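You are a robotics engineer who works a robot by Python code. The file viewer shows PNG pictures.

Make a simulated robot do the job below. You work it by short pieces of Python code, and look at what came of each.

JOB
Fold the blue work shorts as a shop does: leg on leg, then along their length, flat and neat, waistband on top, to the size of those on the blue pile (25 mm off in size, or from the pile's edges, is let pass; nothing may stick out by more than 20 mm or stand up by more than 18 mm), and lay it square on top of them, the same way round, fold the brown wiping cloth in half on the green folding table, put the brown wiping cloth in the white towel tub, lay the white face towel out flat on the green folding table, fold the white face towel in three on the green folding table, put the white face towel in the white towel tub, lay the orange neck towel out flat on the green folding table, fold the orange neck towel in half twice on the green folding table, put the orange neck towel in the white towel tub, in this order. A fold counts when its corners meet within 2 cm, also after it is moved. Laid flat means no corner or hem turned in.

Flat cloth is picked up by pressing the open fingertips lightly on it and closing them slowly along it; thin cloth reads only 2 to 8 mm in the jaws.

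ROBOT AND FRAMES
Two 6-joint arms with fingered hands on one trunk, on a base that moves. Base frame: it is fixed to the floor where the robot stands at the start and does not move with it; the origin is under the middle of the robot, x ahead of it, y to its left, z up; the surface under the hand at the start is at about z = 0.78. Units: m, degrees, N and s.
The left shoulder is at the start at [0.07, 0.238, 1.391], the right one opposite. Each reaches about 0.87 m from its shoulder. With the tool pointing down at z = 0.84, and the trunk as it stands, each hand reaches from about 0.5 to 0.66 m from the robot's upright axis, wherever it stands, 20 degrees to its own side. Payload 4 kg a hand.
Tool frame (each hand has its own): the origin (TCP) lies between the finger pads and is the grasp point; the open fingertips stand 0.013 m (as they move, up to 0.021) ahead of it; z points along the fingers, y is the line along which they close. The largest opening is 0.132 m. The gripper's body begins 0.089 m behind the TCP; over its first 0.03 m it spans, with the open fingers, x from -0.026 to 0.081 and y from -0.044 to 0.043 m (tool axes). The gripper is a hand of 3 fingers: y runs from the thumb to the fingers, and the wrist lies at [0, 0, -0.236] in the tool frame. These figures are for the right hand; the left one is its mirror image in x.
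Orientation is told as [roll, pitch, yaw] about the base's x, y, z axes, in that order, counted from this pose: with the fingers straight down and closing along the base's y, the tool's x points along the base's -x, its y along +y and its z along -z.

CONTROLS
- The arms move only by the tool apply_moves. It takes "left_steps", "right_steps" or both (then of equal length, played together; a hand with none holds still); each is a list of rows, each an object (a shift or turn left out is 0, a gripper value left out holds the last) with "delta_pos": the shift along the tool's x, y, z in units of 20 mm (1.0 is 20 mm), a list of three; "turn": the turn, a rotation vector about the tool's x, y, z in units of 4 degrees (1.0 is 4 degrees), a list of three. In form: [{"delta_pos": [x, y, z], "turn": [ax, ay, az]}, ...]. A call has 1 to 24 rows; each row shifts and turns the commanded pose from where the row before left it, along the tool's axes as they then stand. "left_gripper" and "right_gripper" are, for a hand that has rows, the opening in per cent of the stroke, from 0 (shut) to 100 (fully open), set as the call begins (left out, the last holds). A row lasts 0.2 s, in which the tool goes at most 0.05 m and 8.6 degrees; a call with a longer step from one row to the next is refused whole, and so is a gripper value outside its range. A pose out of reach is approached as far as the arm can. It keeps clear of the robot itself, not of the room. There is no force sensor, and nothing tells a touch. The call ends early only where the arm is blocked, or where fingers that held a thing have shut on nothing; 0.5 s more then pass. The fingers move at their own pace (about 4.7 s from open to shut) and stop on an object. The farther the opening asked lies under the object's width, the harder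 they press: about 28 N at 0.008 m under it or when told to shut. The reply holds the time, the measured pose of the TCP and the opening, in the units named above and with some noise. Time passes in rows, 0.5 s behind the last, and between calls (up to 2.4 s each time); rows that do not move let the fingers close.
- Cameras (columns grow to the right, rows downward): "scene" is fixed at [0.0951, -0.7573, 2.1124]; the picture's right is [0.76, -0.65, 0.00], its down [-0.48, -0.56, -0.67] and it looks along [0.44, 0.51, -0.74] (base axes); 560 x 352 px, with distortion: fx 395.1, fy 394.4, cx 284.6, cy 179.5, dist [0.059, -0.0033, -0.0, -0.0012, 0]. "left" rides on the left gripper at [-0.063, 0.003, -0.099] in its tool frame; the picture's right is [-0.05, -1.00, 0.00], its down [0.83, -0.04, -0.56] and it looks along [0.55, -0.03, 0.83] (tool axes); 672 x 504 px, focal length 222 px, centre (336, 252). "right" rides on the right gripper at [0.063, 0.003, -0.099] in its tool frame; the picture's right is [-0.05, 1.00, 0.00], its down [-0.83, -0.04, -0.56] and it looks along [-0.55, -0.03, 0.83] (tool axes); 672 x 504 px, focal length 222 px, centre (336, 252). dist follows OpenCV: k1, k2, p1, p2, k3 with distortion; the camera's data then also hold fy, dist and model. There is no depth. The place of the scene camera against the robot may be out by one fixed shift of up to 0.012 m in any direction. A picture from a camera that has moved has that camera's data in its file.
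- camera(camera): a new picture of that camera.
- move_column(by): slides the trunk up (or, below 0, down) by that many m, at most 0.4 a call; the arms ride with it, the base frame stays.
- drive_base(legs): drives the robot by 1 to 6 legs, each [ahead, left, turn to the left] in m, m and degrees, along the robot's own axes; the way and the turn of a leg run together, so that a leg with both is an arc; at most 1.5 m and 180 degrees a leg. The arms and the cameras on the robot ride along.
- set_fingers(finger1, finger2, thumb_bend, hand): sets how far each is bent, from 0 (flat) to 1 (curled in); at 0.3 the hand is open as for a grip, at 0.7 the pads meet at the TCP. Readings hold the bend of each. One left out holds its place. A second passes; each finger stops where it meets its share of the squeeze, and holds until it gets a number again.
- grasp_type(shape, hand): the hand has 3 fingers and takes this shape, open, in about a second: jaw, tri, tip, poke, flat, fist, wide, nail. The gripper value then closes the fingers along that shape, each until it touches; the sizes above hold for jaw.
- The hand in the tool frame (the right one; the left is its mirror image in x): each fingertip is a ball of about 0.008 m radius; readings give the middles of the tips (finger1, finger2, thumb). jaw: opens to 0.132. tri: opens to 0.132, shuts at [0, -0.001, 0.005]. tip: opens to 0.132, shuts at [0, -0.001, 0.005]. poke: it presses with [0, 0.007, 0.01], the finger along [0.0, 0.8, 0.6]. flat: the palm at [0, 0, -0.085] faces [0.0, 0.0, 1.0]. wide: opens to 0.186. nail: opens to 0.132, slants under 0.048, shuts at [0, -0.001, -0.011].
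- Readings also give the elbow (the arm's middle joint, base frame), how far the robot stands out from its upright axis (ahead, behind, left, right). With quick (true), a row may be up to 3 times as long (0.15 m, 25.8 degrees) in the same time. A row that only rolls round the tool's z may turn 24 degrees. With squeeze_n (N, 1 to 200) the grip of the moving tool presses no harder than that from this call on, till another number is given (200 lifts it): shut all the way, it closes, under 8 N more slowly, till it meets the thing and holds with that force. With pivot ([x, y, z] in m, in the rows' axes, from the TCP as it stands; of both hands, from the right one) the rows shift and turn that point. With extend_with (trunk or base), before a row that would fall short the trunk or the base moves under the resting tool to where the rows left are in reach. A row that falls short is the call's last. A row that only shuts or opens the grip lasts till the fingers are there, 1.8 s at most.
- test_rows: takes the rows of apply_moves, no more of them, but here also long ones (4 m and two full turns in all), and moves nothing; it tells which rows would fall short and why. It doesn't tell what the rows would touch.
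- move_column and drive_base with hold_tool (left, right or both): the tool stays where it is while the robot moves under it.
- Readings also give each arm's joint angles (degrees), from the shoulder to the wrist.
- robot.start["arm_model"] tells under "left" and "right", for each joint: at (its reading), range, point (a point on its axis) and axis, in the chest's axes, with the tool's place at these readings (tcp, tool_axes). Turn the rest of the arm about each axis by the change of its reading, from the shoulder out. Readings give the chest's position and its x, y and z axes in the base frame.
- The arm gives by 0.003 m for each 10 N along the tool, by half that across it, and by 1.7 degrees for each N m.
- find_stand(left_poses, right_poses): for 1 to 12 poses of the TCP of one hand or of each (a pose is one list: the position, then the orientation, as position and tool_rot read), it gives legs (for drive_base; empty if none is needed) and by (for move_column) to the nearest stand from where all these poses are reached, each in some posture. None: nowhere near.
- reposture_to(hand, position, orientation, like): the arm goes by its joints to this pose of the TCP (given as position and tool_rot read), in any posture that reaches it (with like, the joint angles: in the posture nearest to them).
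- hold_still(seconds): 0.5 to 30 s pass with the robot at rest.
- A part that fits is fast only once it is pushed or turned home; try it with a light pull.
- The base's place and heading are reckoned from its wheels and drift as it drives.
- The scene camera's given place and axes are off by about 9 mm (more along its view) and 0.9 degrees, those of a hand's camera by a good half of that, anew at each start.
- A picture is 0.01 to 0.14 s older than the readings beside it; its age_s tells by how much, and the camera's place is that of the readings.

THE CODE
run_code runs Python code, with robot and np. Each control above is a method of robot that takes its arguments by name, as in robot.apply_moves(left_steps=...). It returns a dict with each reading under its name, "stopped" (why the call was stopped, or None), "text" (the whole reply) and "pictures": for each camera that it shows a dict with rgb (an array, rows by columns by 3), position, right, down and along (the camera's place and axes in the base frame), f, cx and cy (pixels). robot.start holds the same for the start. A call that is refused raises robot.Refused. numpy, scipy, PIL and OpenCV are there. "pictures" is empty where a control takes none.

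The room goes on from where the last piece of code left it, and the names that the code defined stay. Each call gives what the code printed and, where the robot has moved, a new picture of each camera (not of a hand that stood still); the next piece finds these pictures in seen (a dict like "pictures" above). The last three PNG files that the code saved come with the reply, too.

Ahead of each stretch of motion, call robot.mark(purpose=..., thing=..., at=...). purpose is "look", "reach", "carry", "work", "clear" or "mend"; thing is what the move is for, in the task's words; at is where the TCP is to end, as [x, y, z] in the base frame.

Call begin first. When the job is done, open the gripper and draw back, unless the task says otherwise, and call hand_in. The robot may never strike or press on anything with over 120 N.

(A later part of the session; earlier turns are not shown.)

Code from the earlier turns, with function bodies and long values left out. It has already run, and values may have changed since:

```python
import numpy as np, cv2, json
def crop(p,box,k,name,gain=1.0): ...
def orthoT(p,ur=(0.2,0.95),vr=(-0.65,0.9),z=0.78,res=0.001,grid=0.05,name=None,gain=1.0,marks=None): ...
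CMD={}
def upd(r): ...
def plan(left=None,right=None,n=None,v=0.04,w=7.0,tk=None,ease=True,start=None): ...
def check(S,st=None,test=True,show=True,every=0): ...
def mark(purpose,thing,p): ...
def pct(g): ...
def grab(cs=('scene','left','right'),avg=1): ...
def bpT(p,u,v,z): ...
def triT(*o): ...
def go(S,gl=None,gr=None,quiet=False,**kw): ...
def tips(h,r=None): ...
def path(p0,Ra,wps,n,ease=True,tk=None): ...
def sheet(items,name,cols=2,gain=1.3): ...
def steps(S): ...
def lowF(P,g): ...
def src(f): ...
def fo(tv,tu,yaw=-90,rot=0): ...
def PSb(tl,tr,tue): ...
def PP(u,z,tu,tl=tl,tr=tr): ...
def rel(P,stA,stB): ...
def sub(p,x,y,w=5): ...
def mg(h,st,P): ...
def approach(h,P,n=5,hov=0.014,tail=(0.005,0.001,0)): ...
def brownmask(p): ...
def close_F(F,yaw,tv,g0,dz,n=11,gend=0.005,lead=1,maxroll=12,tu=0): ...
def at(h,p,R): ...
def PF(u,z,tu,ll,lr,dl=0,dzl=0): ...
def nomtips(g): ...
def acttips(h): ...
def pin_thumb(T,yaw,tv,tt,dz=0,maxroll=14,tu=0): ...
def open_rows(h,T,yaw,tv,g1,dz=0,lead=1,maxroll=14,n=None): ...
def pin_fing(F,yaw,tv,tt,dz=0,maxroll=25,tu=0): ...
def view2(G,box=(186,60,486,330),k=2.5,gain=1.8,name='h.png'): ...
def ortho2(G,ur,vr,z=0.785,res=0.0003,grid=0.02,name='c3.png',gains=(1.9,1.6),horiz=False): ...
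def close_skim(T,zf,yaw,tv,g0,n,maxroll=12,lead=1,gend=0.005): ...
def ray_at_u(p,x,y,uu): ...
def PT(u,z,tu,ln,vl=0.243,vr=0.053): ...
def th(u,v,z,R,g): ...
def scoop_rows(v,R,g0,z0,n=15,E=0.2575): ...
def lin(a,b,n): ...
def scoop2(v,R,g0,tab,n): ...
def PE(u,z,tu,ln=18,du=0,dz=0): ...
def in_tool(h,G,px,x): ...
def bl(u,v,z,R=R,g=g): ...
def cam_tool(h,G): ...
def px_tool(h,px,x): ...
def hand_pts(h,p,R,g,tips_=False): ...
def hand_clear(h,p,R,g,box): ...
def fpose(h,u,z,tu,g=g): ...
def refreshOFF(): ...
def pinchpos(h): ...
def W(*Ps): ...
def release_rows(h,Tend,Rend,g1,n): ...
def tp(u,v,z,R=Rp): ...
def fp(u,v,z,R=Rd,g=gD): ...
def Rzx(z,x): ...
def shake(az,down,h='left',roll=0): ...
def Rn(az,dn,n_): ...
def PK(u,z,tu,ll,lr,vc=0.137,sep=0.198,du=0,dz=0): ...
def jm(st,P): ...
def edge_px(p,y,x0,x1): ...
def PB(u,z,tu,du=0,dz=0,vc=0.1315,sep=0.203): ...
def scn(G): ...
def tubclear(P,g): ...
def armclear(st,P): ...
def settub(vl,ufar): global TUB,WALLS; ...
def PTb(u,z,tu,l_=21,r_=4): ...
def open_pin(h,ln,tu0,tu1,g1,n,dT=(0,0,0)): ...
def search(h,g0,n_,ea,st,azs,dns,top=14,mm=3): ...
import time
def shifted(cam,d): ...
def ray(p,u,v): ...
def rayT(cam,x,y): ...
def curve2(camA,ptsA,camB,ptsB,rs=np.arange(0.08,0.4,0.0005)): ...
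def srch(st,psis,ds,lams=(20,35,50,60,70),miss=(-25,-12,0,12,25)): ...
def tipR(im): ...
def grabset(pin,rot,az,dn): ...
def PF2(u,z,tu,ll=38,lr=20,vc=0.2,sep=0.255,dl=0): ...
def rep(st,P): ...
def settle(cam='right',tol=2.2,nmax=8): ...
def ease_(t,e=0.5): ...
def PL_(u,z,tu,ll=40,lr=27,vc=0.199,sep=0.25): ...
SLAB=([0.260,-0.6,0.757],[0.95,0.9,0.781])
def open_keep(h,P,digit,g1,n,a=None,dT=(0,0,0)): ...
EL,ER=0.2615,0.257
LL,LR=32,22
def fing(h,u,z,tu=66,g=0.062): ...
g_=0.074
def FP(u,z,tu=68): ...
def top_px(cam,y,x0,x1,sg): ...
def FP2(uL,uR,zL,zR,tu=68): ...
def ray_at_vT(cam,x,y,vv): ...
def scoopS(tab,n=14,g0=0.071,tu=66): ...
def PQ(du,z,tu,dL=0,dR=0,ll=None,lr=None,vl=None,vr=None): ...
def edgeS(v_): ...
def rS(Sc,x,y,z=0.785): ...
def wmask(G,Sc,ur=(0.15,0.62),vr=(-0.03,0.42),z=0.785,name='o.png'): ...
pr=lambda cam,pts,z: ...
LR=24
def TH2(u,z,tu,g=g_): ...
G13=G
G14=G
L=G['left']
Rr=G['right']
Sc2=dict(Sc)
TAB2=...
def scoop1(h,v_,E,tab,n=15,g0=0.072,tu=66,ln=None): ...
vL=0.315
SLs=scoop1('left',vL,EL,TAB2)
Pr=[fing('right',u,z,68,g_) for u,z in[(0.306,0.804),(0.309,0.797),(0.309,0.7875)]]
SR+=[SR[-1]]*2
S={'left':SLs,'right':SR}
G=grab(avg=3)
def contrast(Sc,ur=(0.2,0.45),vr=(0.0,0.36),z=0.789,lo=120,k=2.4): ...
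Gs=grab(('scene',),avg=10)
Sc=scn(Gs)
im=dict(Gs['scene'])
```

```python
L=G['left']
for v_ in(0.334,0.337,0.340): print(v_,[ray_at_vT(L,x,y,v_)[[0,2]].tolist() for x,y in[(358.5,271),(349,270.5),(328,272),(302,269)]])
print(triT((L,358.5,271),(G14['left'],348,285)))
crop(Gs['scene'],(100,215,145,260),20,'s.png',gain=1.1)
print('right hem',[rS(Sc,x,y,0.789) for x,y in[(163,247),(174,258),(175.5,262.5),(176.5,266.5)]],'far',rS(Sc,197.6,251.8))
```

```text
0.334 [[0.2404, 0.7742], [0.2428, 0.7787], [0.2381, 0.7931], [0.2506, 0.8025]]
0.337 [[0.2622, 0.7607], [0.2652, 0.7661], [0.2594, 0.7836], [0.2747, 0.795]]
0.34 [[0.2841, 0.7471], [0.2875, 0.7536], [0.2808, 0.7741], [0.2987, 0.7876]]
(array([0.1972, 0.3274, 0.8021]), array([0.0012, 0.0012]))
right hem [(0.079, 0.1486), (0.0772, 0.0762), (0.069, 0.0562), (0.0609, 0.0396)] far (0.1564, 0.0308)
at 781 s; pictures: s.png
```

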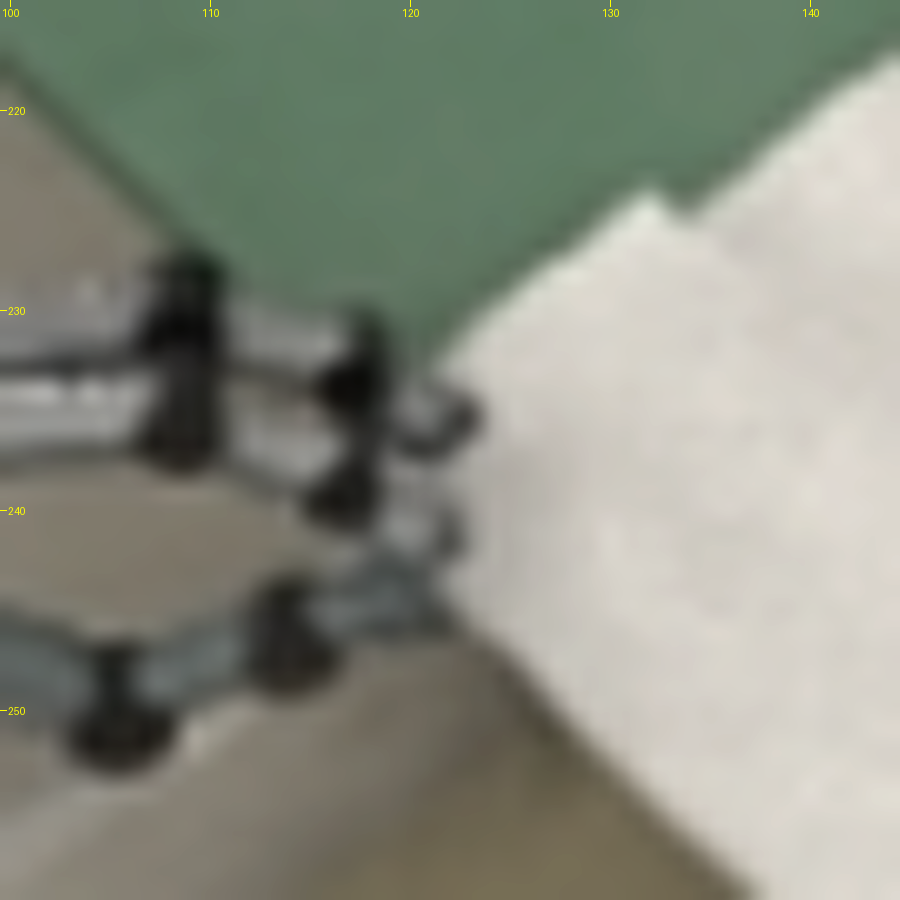

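```python
TAB3=np.array([(0.074,0.0,0.728),(0.062,-0.002,0.741),(0.05,-0.009,0.753),(0.04,-0.013,0.764),(0.03,-0.017,0.772),(0.018,-0.021,0.776),(0.004,-0.023,0.777)])
vR=0.067
Pd=fing('right',0.277,0.7885,68,g_)
S={'right':path(*CMD['right'],[Pd],4)+[Pd]+path(*Pd,[th(ER-0.003,vR,0.727,fo(LR,66),g_)],2,ease=False)}
mark('mend','white face towel',S['right'][-1][0])
r=go(S,quiet=True)
S={'right':scoop1('right',vR,ER,TAB3,g0=0.074)}
print(round(min(hand_clear('right',*P,max(0.004,0.074-0.0056*(i+0.5)),SLAB) for i,P in enumerate(S['right'])),4),steps(S))
mark('reach','white face towel',S['right'][-1][0])
r=go(S,gr=0); print(tips('right'))
G=grab(avg=3); Sc=scn(G)
view2(G,box=(196,100,476,400),k=2.6,gain=1.0); contrast(Sc)
```

```text
0.0136 {'right': (np.float64(0.005), np.float64(0.0))}
left at [0.2475 0.3167 0.7898] off cmd mm [ 0.8 -0.4  2.8] gap 0.0038 bend [0.73, 0.69, 0.66] q [-22.4, -1.3, 0.0, 106.9, 62.2, -36.1, -58.0]
right at [0.2361 0.0657 0.79  ] off cmd mm [1.2 0.4 1.9] gap 0.0118 bend [0.75, 0.74, 0.6] q [-26.3, 0.7, 0.0, 110.7, 56.0, -30.0, -51.5]
stand [-0.228  0.213 -0.6    1.238] clock 786.1 stopped None
[[0.2306 0.0774 0.7885]
 [0.2423 0.056  0.7848]
 [0.2275 0.0662 0.7695]]
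at 786 s; pictures: scene, right, left, h.png, o.png
```

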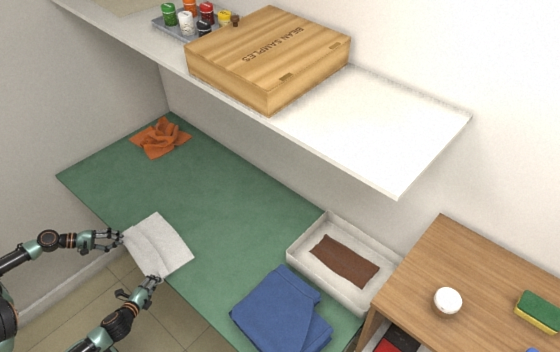

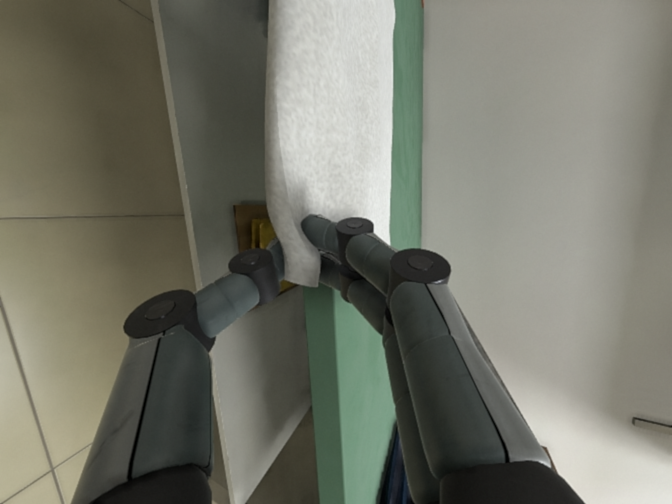

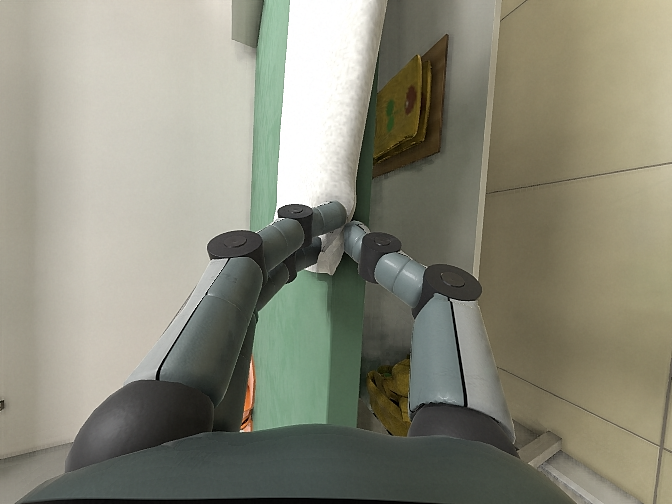

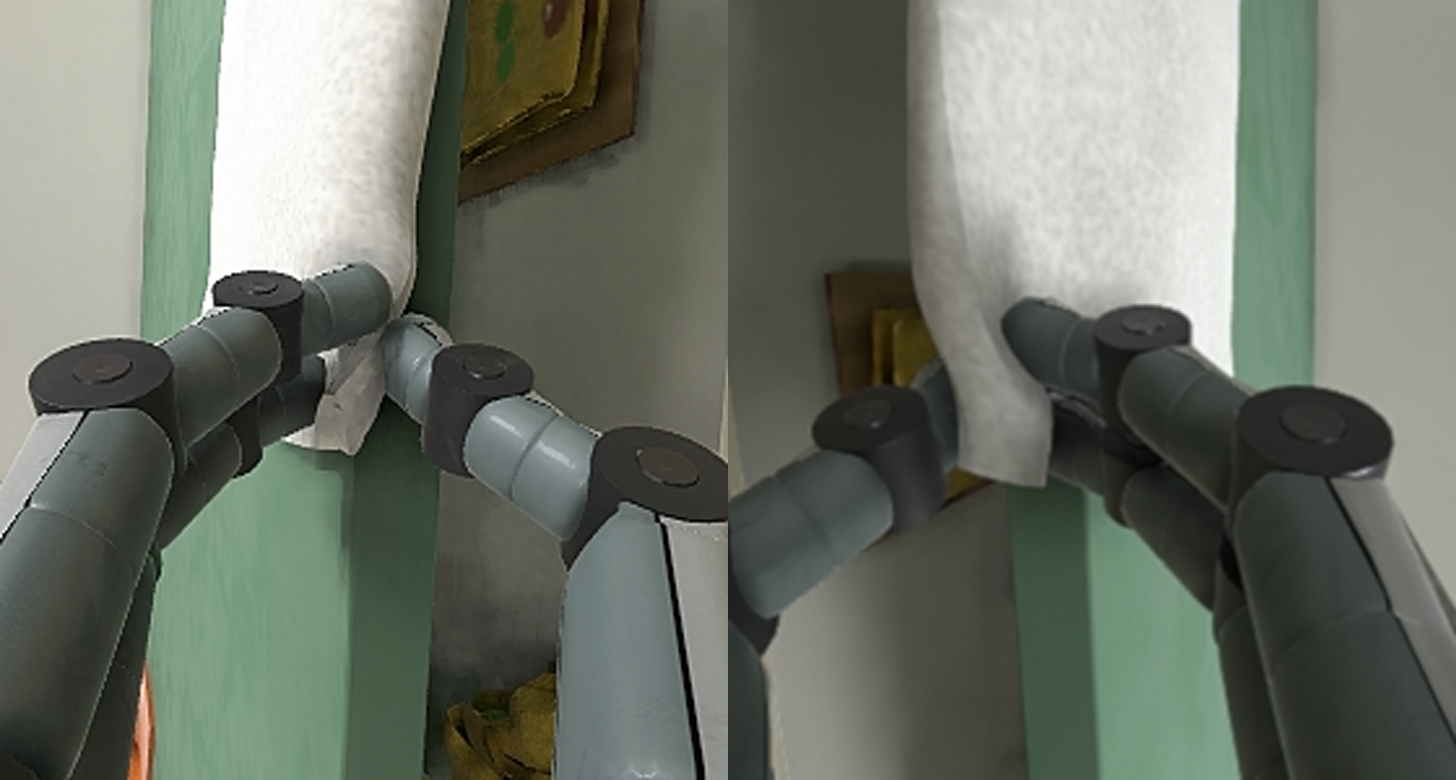

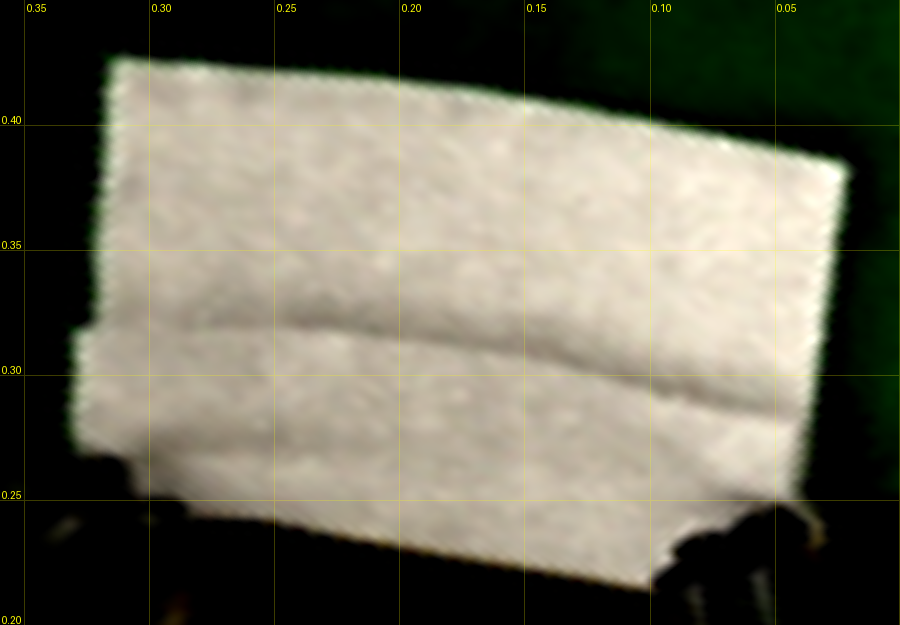

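```python
time.sleep(2.5)
r=upd(robot.camera(camera='left')) if False else None
G=grab(avg=3); G16=G
crop(G['left'],(290,180,410,290),8,'l.png',gain=1.1); crop(G['right'],(240,190,360,300),8,'r.png',gain=1.2)
r_=robot.camera(camera='scene'); print({k:r_[k] for k in r_ if 'bend' in k or 'gap' in k or 'fingertips' in k})
crop(G['scene'],(100,200,220,300),8,'s.png')
```

```text
{}
at 787 s; pictures: l.png, r.png, s.png
```

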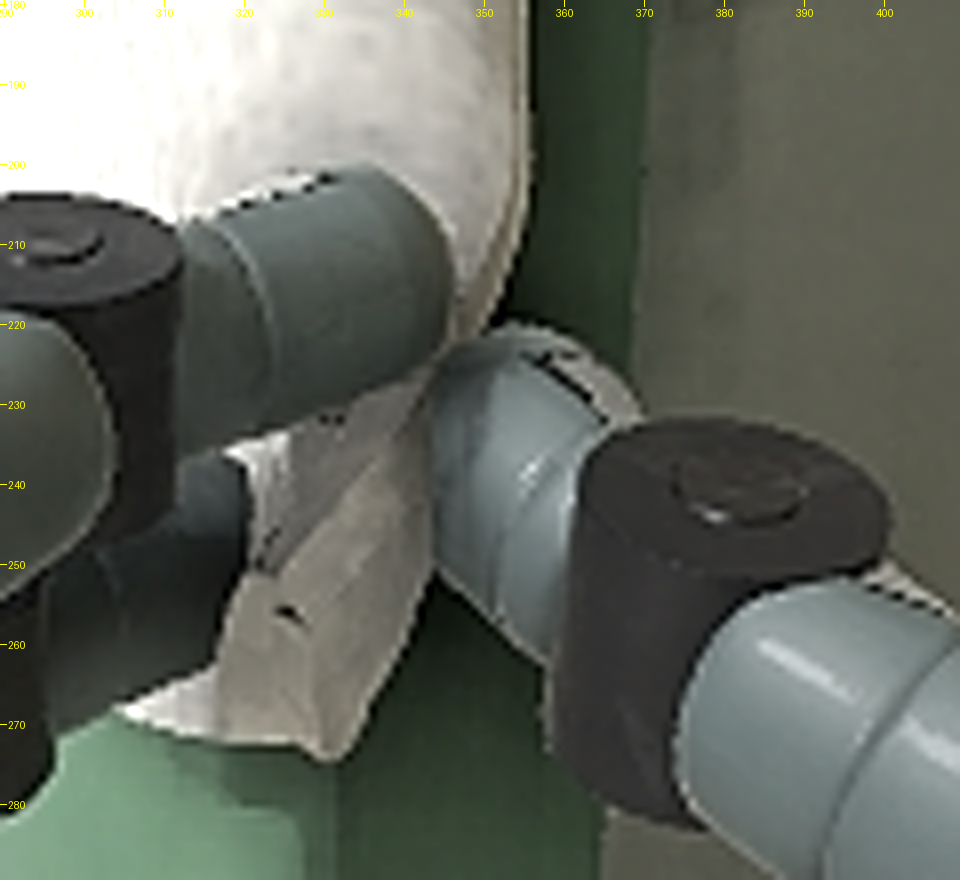

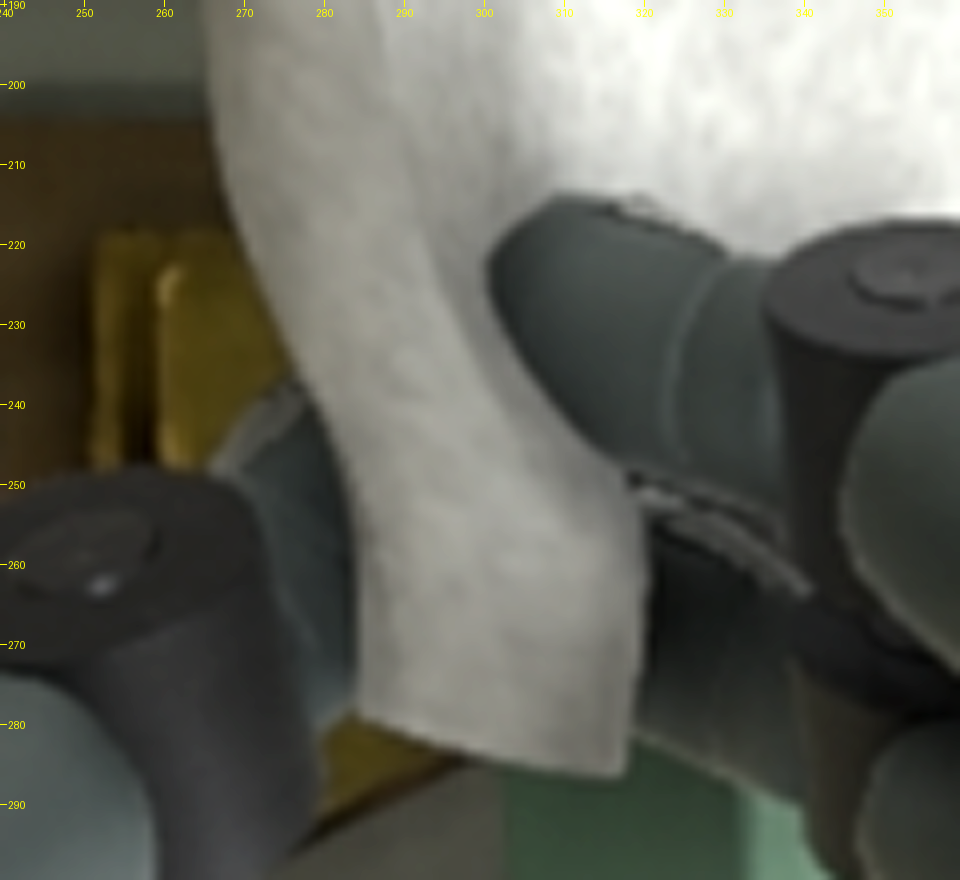

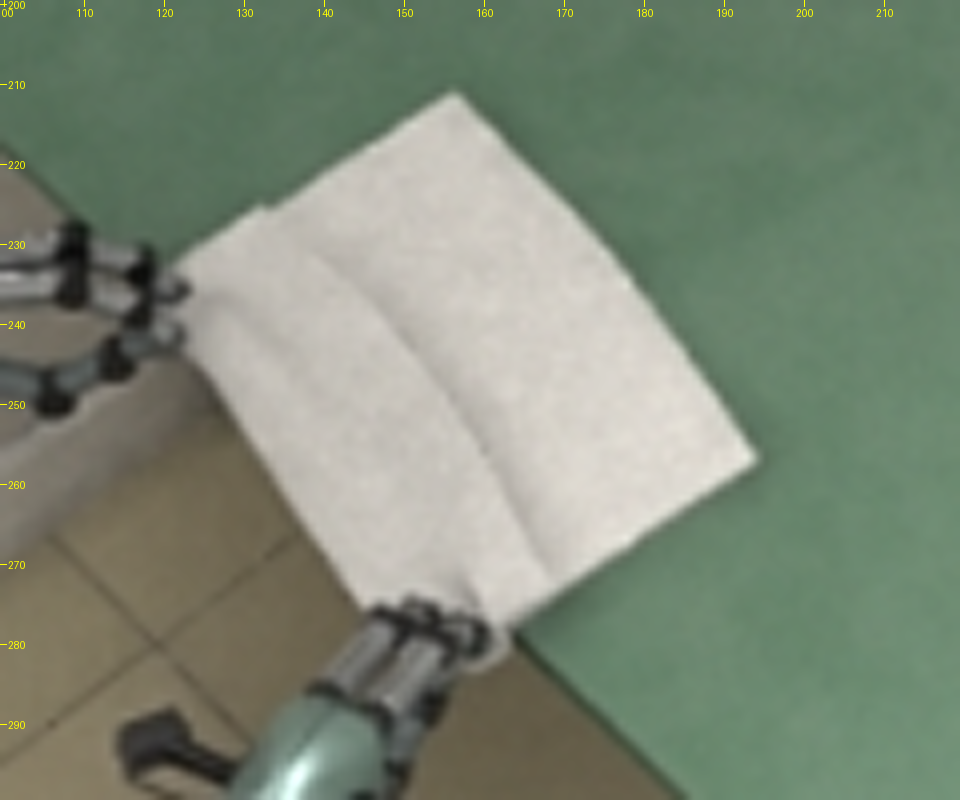

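```python
p,R=CMD['left']; P1=(p+[-0.024,0,0.004],R)
S={'left':path(p,R,[P1],5)+[P1]*3}
mark('work','white face towel',P1[0])
r=go(S,gl=0); print(tips('left'),tips('right'))
G=grab(avg=3); Sc=scn(G)
crop(G['left'],(290,180,410,290),8,'l.png',gain=1.1); contrast(Sc,ur=(0.17,0.45))
```

```text
left at [0.2231 0.3166 0.791 ] off cmd mm [ 0.5 -0.5  0. ] gap 0.0035 bend [0.73, 0.71, 0.66] q [-26.8, -1.5, 0.0, 110.2, 63.0, -35.9, -59.2]
right at [0.236  0.0659 0.7883] off cmd mm [1.1 0.5 0.2] gap 0.0099 bend [0.75, 0.75, 0.6] q [-26.3, 0.7, 0.0, 110.6, 55.9, -30.1, -51.4]
stand [-0.228  0.213 -0.6    1.238] clock 788.2 stopped None
[[0.221  0.3036 0.7917]
 [0.2349 0.3238 0.7924]
 [0.2194 0.3153 0.7786]] [[0.2315 0.0776 0.7848]
 [0.2417 0.0556 0.7819]
 [0.2289 0.0665 0.7685]]
at 788 s; pictures: scene, left, l.png, o.png
```

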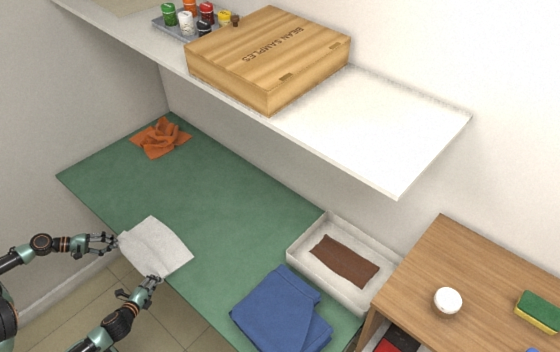

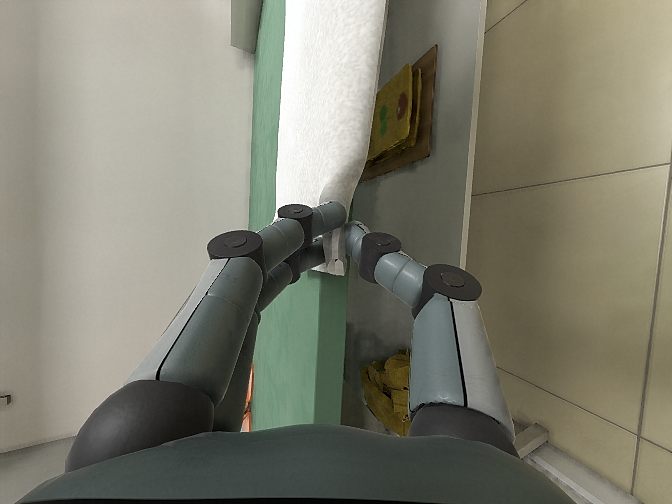

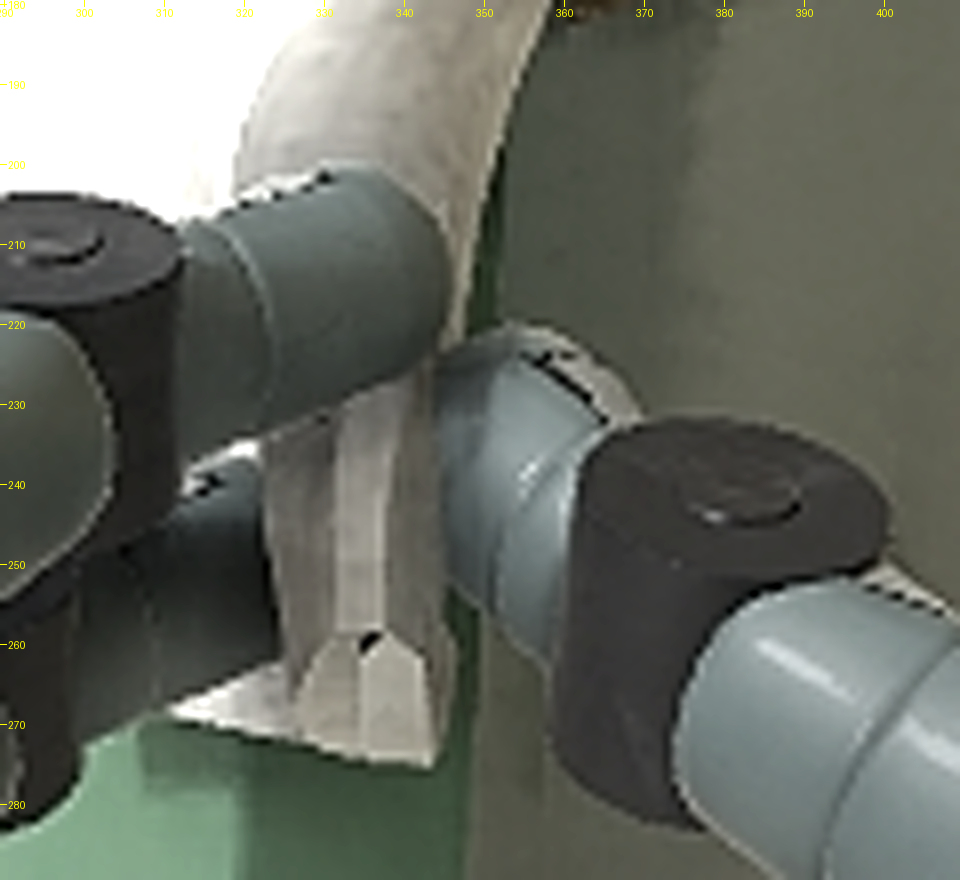

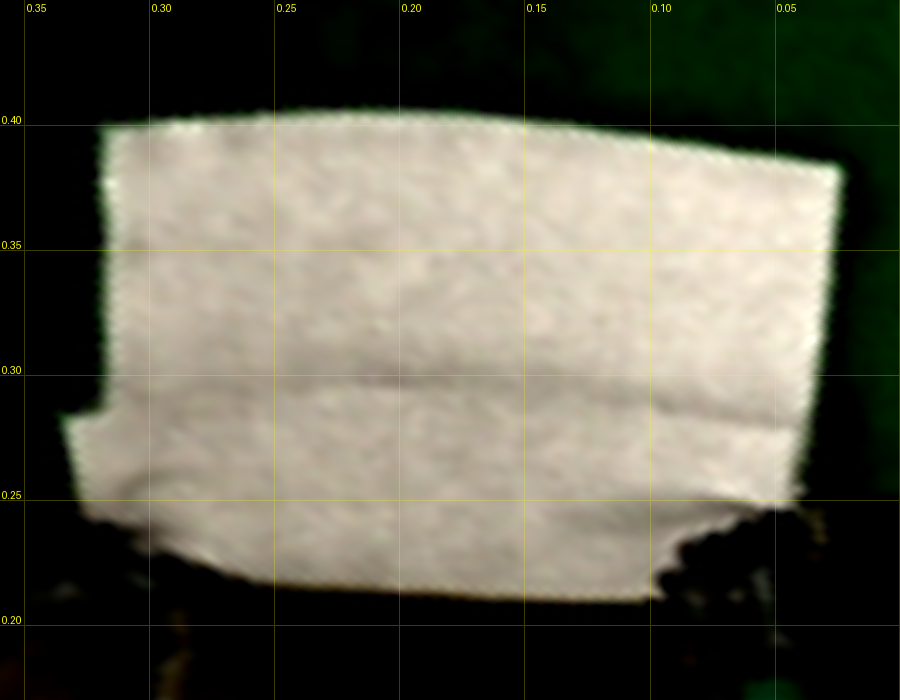

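```python
refreshOFF(); pl_,pr_=pinchpos('left'),pinchpos('right'); print(pl_,pr_)
print('far',rS(Sc,150.3,215.2),rS(Sc,193.7,257))
vLp,vRp=0.3125,0.066
def PD(duL,zL,duR,zR,tu): return {'left':at('left',[EL+duL,vLp,0.781+zL],fo(-LL,tu)),'right':at('right',[ER+duR,vRp,0.781+zR],fo(LR,tu))}
Ps=[PD(-0.052,0.030,-0.040,0.020,56),PD(-0.060,0.060,-0.050,0.044,45),PD(-0.058,0.087,-0.052,0.067,35)]
S=plan(**W(*Ps),n=12); print(check(S))
mark('work','white face towel',PD(0.034,0.022,0.014,0.022,0)['right'][0])
r=go(S)
G=grab(avg=3); Sc=scn(G)
sheet([G['left']['rgb'],G['right']['rgb']],'h.png',gain=1.0)
crop(G['scene'],(90,200,210,300),8,'s.png')
```

```text
[0.2237 0.3145 0.7854] [0.2327 0.0665 0.7759]
far (0.1403, 0.3195) (0.1314, 0.0243)
rows 12 tight: {'left j2': (6.297, 9), 'right j2': (9.469, 0), 'left chest': (0.038, 6)}
every row is in reach
True
left at [0.2064 0.3133 0.8731] off cmd mm [ 0.4 -1.2 -0. ] gap 0.0038 bend [0.73, 0.71, 0.66] q [-14.6, -3.9, 0.0, 131.7, 29.2, -84.1, -6.1]
right at [0.2157 0.0661 0.8564] off cmd mm [ 1.5  0.8 -0.5] gap 0.0096 bend [0.76, 0.75, 0.6] q [-14.0, 0.9, 0.0, 130.3, 25.2, -81.8, -3.7]
stand [-0.227  0.213 -0.6    1.238] clock 791.2 stopped None
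at 791 s; pictures: scene, right, left, h.png, s.png
```

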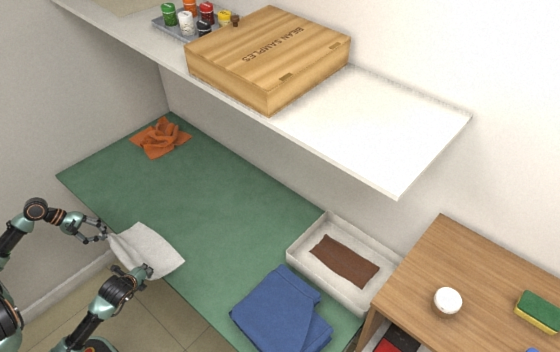

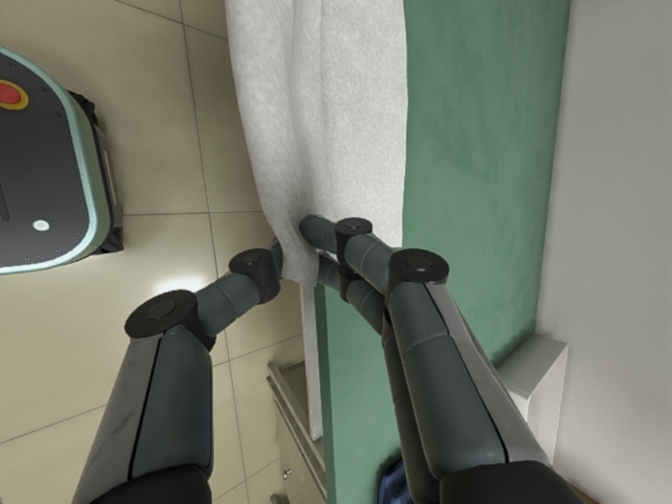

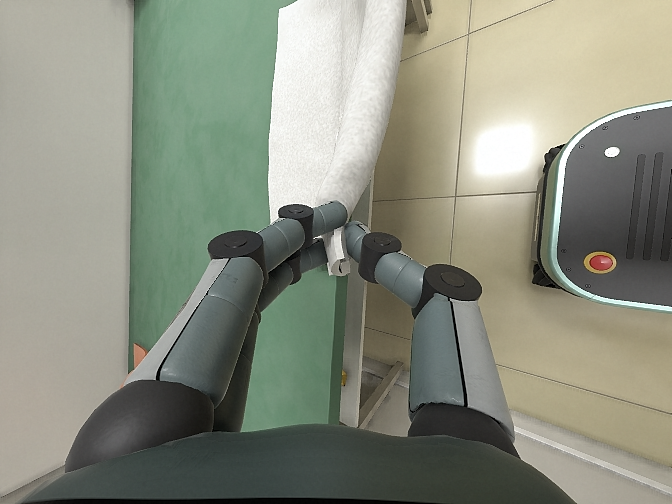

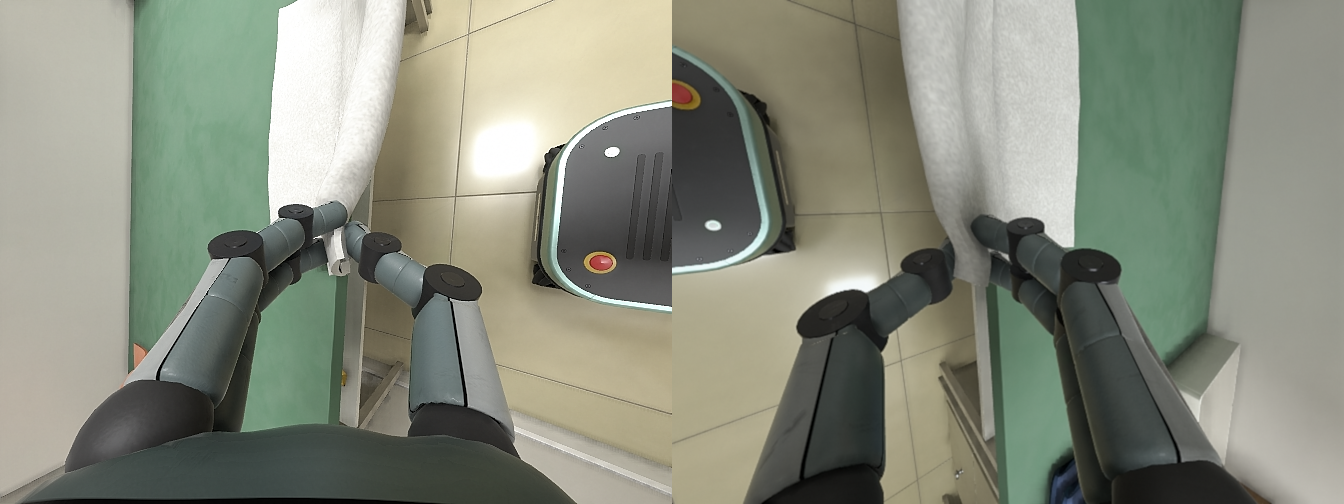

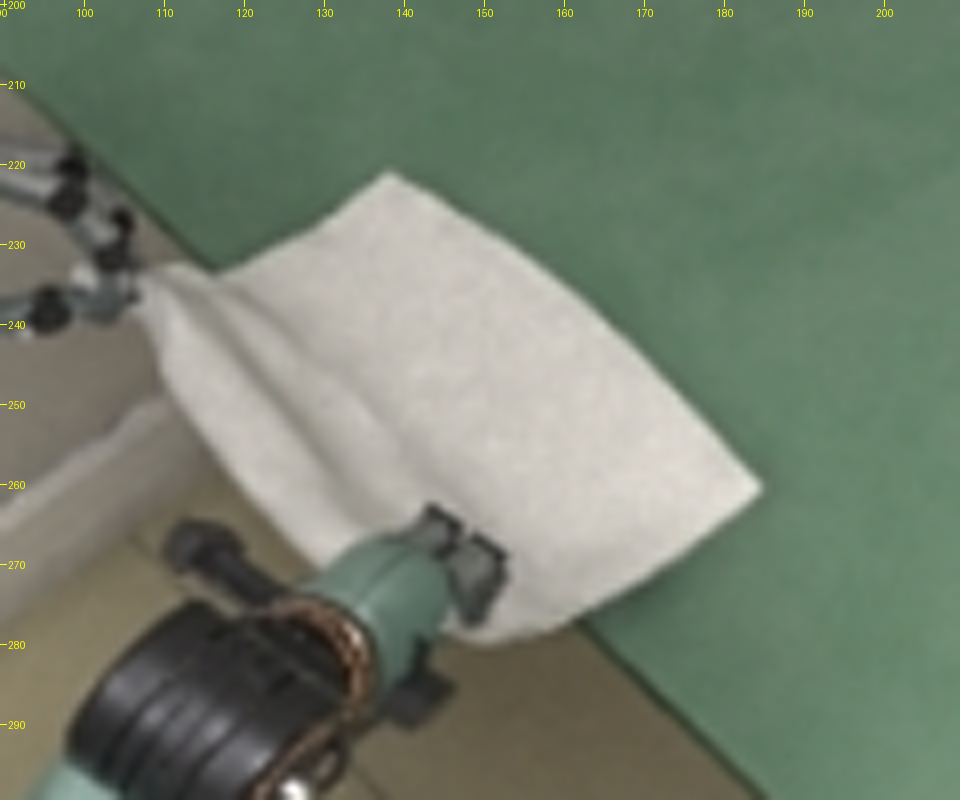

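```python
print('far',[rS(Sc,x,y) for x,y in[(138,220.8),(160,235),(184.8,260.5)]])
print('hand cams',bpT(G['right'],402,245,0.785).round(4),bpT(G['left'],269,205,0.785).round(4),bpT(G['left'],279,9,0.785).round(4))
```

```text
far [(0.0896, 0.3338), (0.1063, 0.2068), (0.0989, 0.0384)]
hand cams [0.3543 0.0465 0.785 ] [0.3634 0.2723 0.785 ] [0.3577 0.0401 0.785 ]
at 791 s; pictures: none, as the robot has not moved
```

```python
P=PD(-0.081,0.089,-0.083,0.072,38); S=plan(**W(P),n=6); print(check(S))
r=go(S)
G=grab(avg=3); Sc=scn(G)
crop(G['scene'],(90,200,210,300),8,'s.png')
```

```text
rows 6 tight: {'left j2': (5.7, 5), 'right j2': (9.651, 1), 'left j3': (8.792, 5), 'left chest': (0.032, 5), 'right j3': (8.213, 5), 'right chest': (0.044, 5)}
every row is in reach
True
left at [0.1831 0.3138 0.8757] off cmd mm [ 0.5 -0.8  0.4] gap 0.0038 bend [0.73, 0.71, 0.66] q [-21.0, -4.1, 0.0, 135.8, 30.0, -80.2, -9.1]
right at [0.1837 0.0661 0.8619] off cmd mm [ 1.   0.8 -0.5] gap 0.0096 bend [0.76, 0.75, 0.6] q [-21.8, 1.5, 0.0, 136.3, 25.9, -77.7, -5.0]
stand [-0.227  0.213 -0.6    1.238] clock 792.9 stopped None
at 793 s; pictures: scene, right, left, s.png
```

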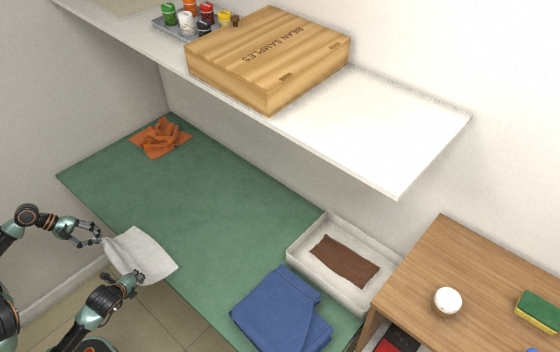

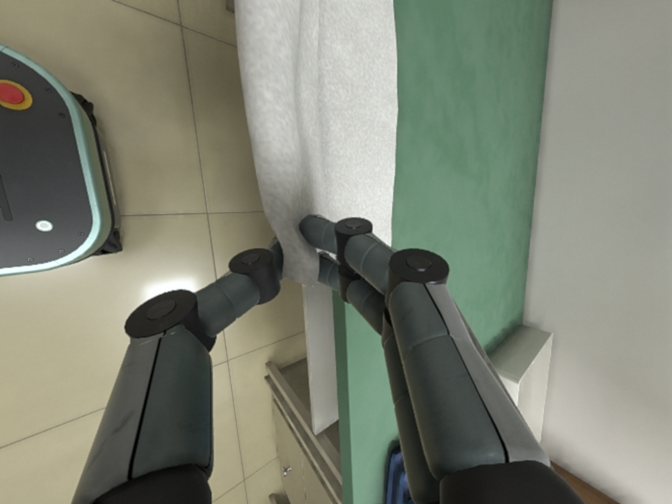

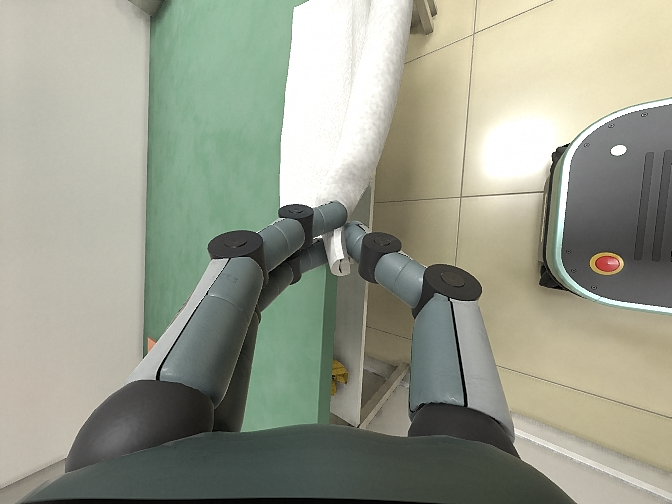

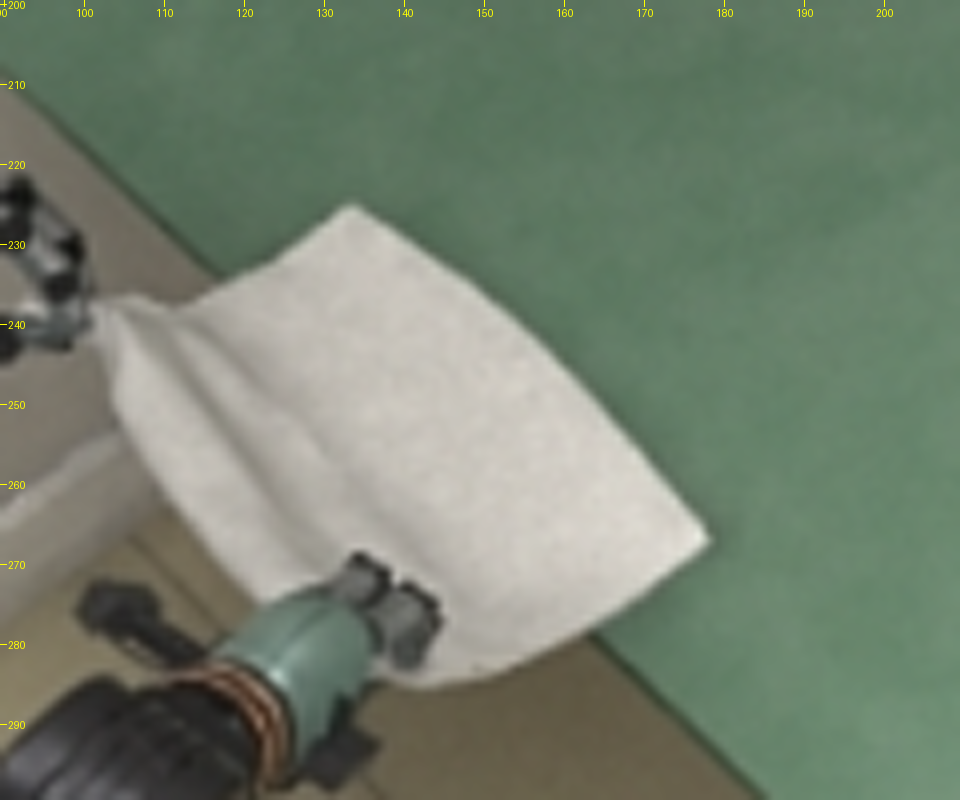

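```python
print('far',[rS(Sc,x,y) for x,y in[(133.3,224.8),(157,242.5),(178.2,266.8)]])
print('hand cams',bpT(G['right'],391,240,0.785).round(4),bpT(G['left'],280,205,0.785).round(4))
Ps=[PD(-0.055,0.098,-0.060,0.080,32),PD(-0.020,0.097,-0.030,0.078,23),PD(0.012,0.075,-0.003,0.060,13),PD(0.028,0.048,0.009,0.042,6)]
S=plan(**W(*Ps),n=13); print(check(S))
```

```text
far [(0.0651, 0.3312), (0.0769, 0.1866), (0.0653, 0.0361)]
hand cams [0.3207 0.0519 0.785 ] [0.3356 0.2708 0.785 ]
rows 13 tight: {'left j2': (5.79, 0), 'left j3': (9.366, 0), 'left chest': (0.037, 0), 'right j2': (9.643, 12), 'right j3': (8.741, 0), 'right chest': (0.047, 0), 'right j5': (8.129, 12), 'left j5': (11.798, 10)}
every row is in reach
True
at 793 s; pictures: scene
```

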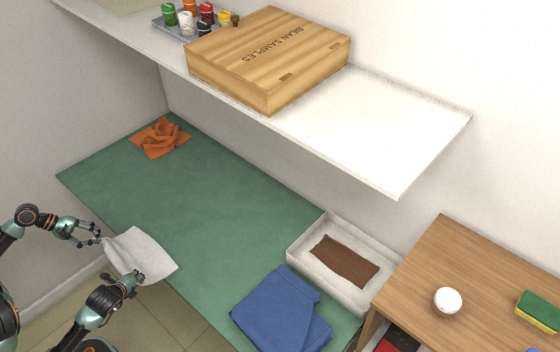

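```python
r=go(S)
G=grab(avg=3); Sc=scn(G)
sheet([G['left']['rgb'],G['right']['rgb']],'h.png',gain=1.0)
crop(G['scene'],(90,200,210,300),8,'s.png')
```

```text
left at [0.2951 0.3141 0.8326] off cmd mm [ 1.  -0.5  0.3] gap 0.0038 bend [0.73, 0.72, 0.66] q [16.9, -1.1, 0.0, 95.5, 32.0, -103.6, 9.0]
right at [0.2802 0.0658 0.8259] off cmd mm [ 1.8  0.5 -0.5] gap 0.0096 bend [0.76, 0.75, 0.6] q [15.2, 0.1, 0.0, 99.7, 25.2, -107.0, 7.5]
stand [-0.225  0.213 -0.6    1.238] clock 796.1 stopped None
at 796 s; pictures: scene, right, left, h.png, s.png
```

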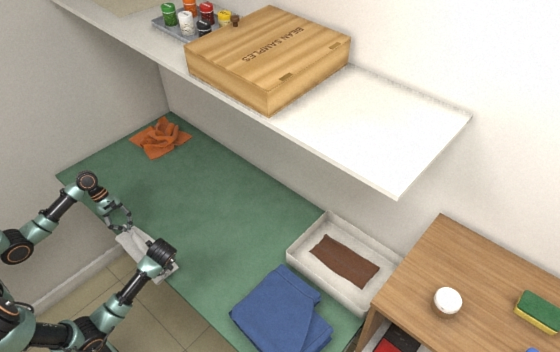

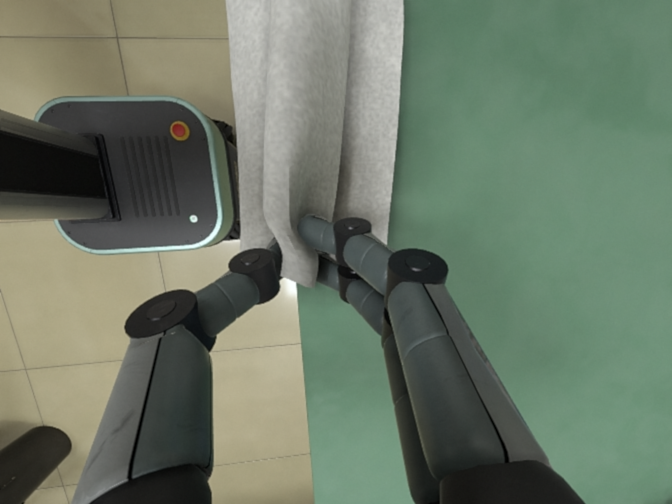

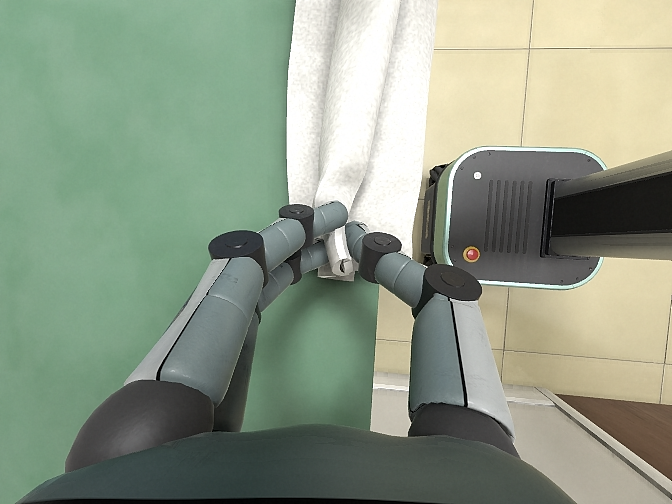

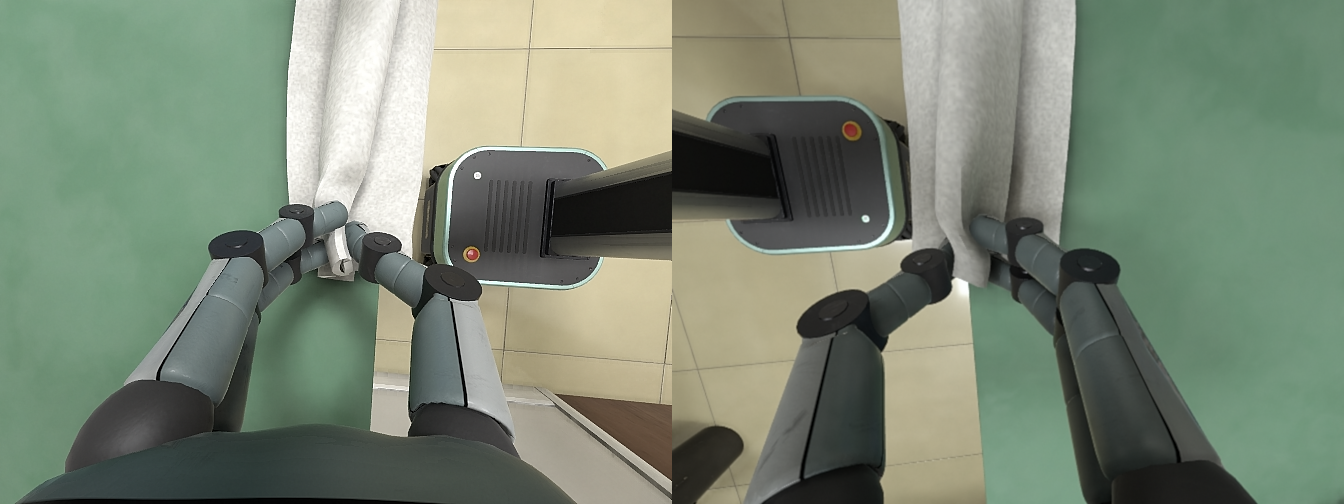

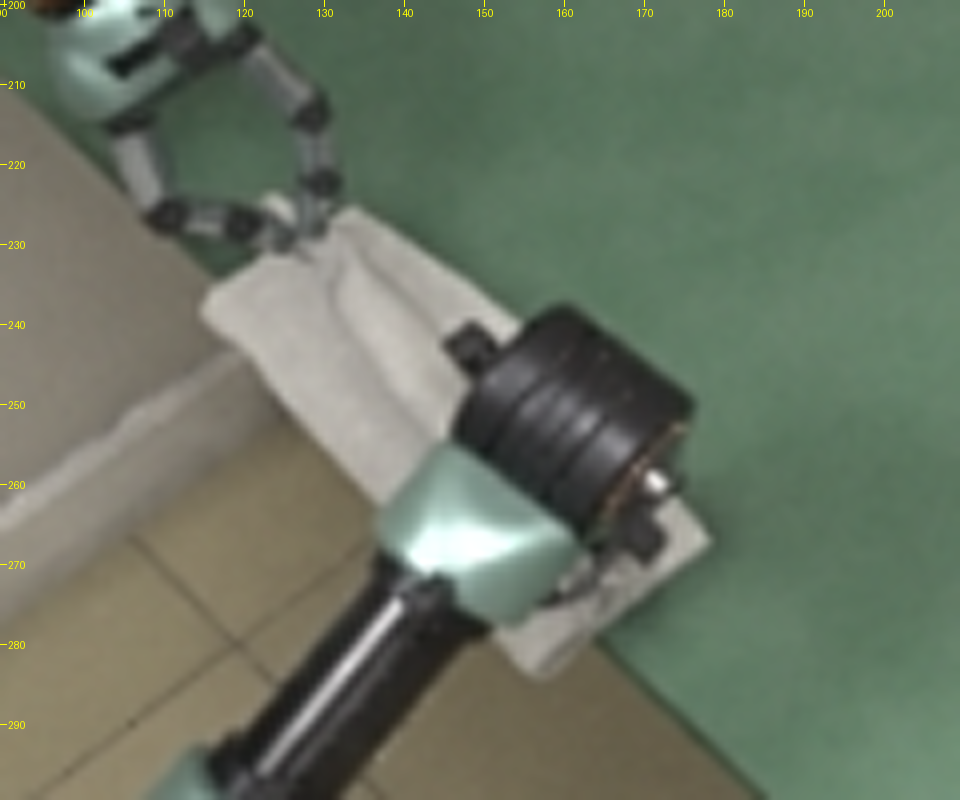

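```python
G17=G; L=G['left']; Rr=G['right']
print('L fold',pr(L,[(415,235),(420,190),(426,120),(436,10)],0.785),'far',pr(L,[(288,195),(286,120),(294,10)],0.785))
print('R fold',pr(Rr,[(240,245),(238,190),(233,100),(226,10)],0.785),'far',pr(Rr,[(388,235),(395,160),(402,60)],0.785))
print('scene',rS(Sc,114.3,238.5),rS(Sc,156.5,285),rS(Sc,133.3,224.8),rS(Sc,178.2,266.8))
print('L side',bpT(L,325,279,0.785).round(4),bpT(L,353,281,0.785).round(4), pinchpos('left'),pinchpos('right'))
crop(L,(260,150,440,310),5.5,'l.png',gain=0.95); crop(Rr,(220,150,420,310),5,'r.png',gain=1.15)
```

```text
L fold [[0.238, 0.308], [0.236, 0.275], [0.235, 0.225], [0.232, 0.149]] far [[0.334, 0.282], [0.337, 0.226], [0.334, 0.146]]
R fold [[0.221, 0.068], [0.224, 0.104], [0.228, 0.157], [0.231, 0.203]] far [[0.323, 0.068], [0.328, 0.118], [0.334, 0.177]]
scene (-0.0228, 0.3311) (-0.0333, 0.037) (0.0651, 0.3312) (0.0653, 0.0361)
L side [0.303  0.3441 0.785 ] [0.2818 0.3445 0.785 ] [0.2905 0.312  0.8293] [0.2678 0.0665 0.8225]
at 796 s; pictures: l.png, r.png
```

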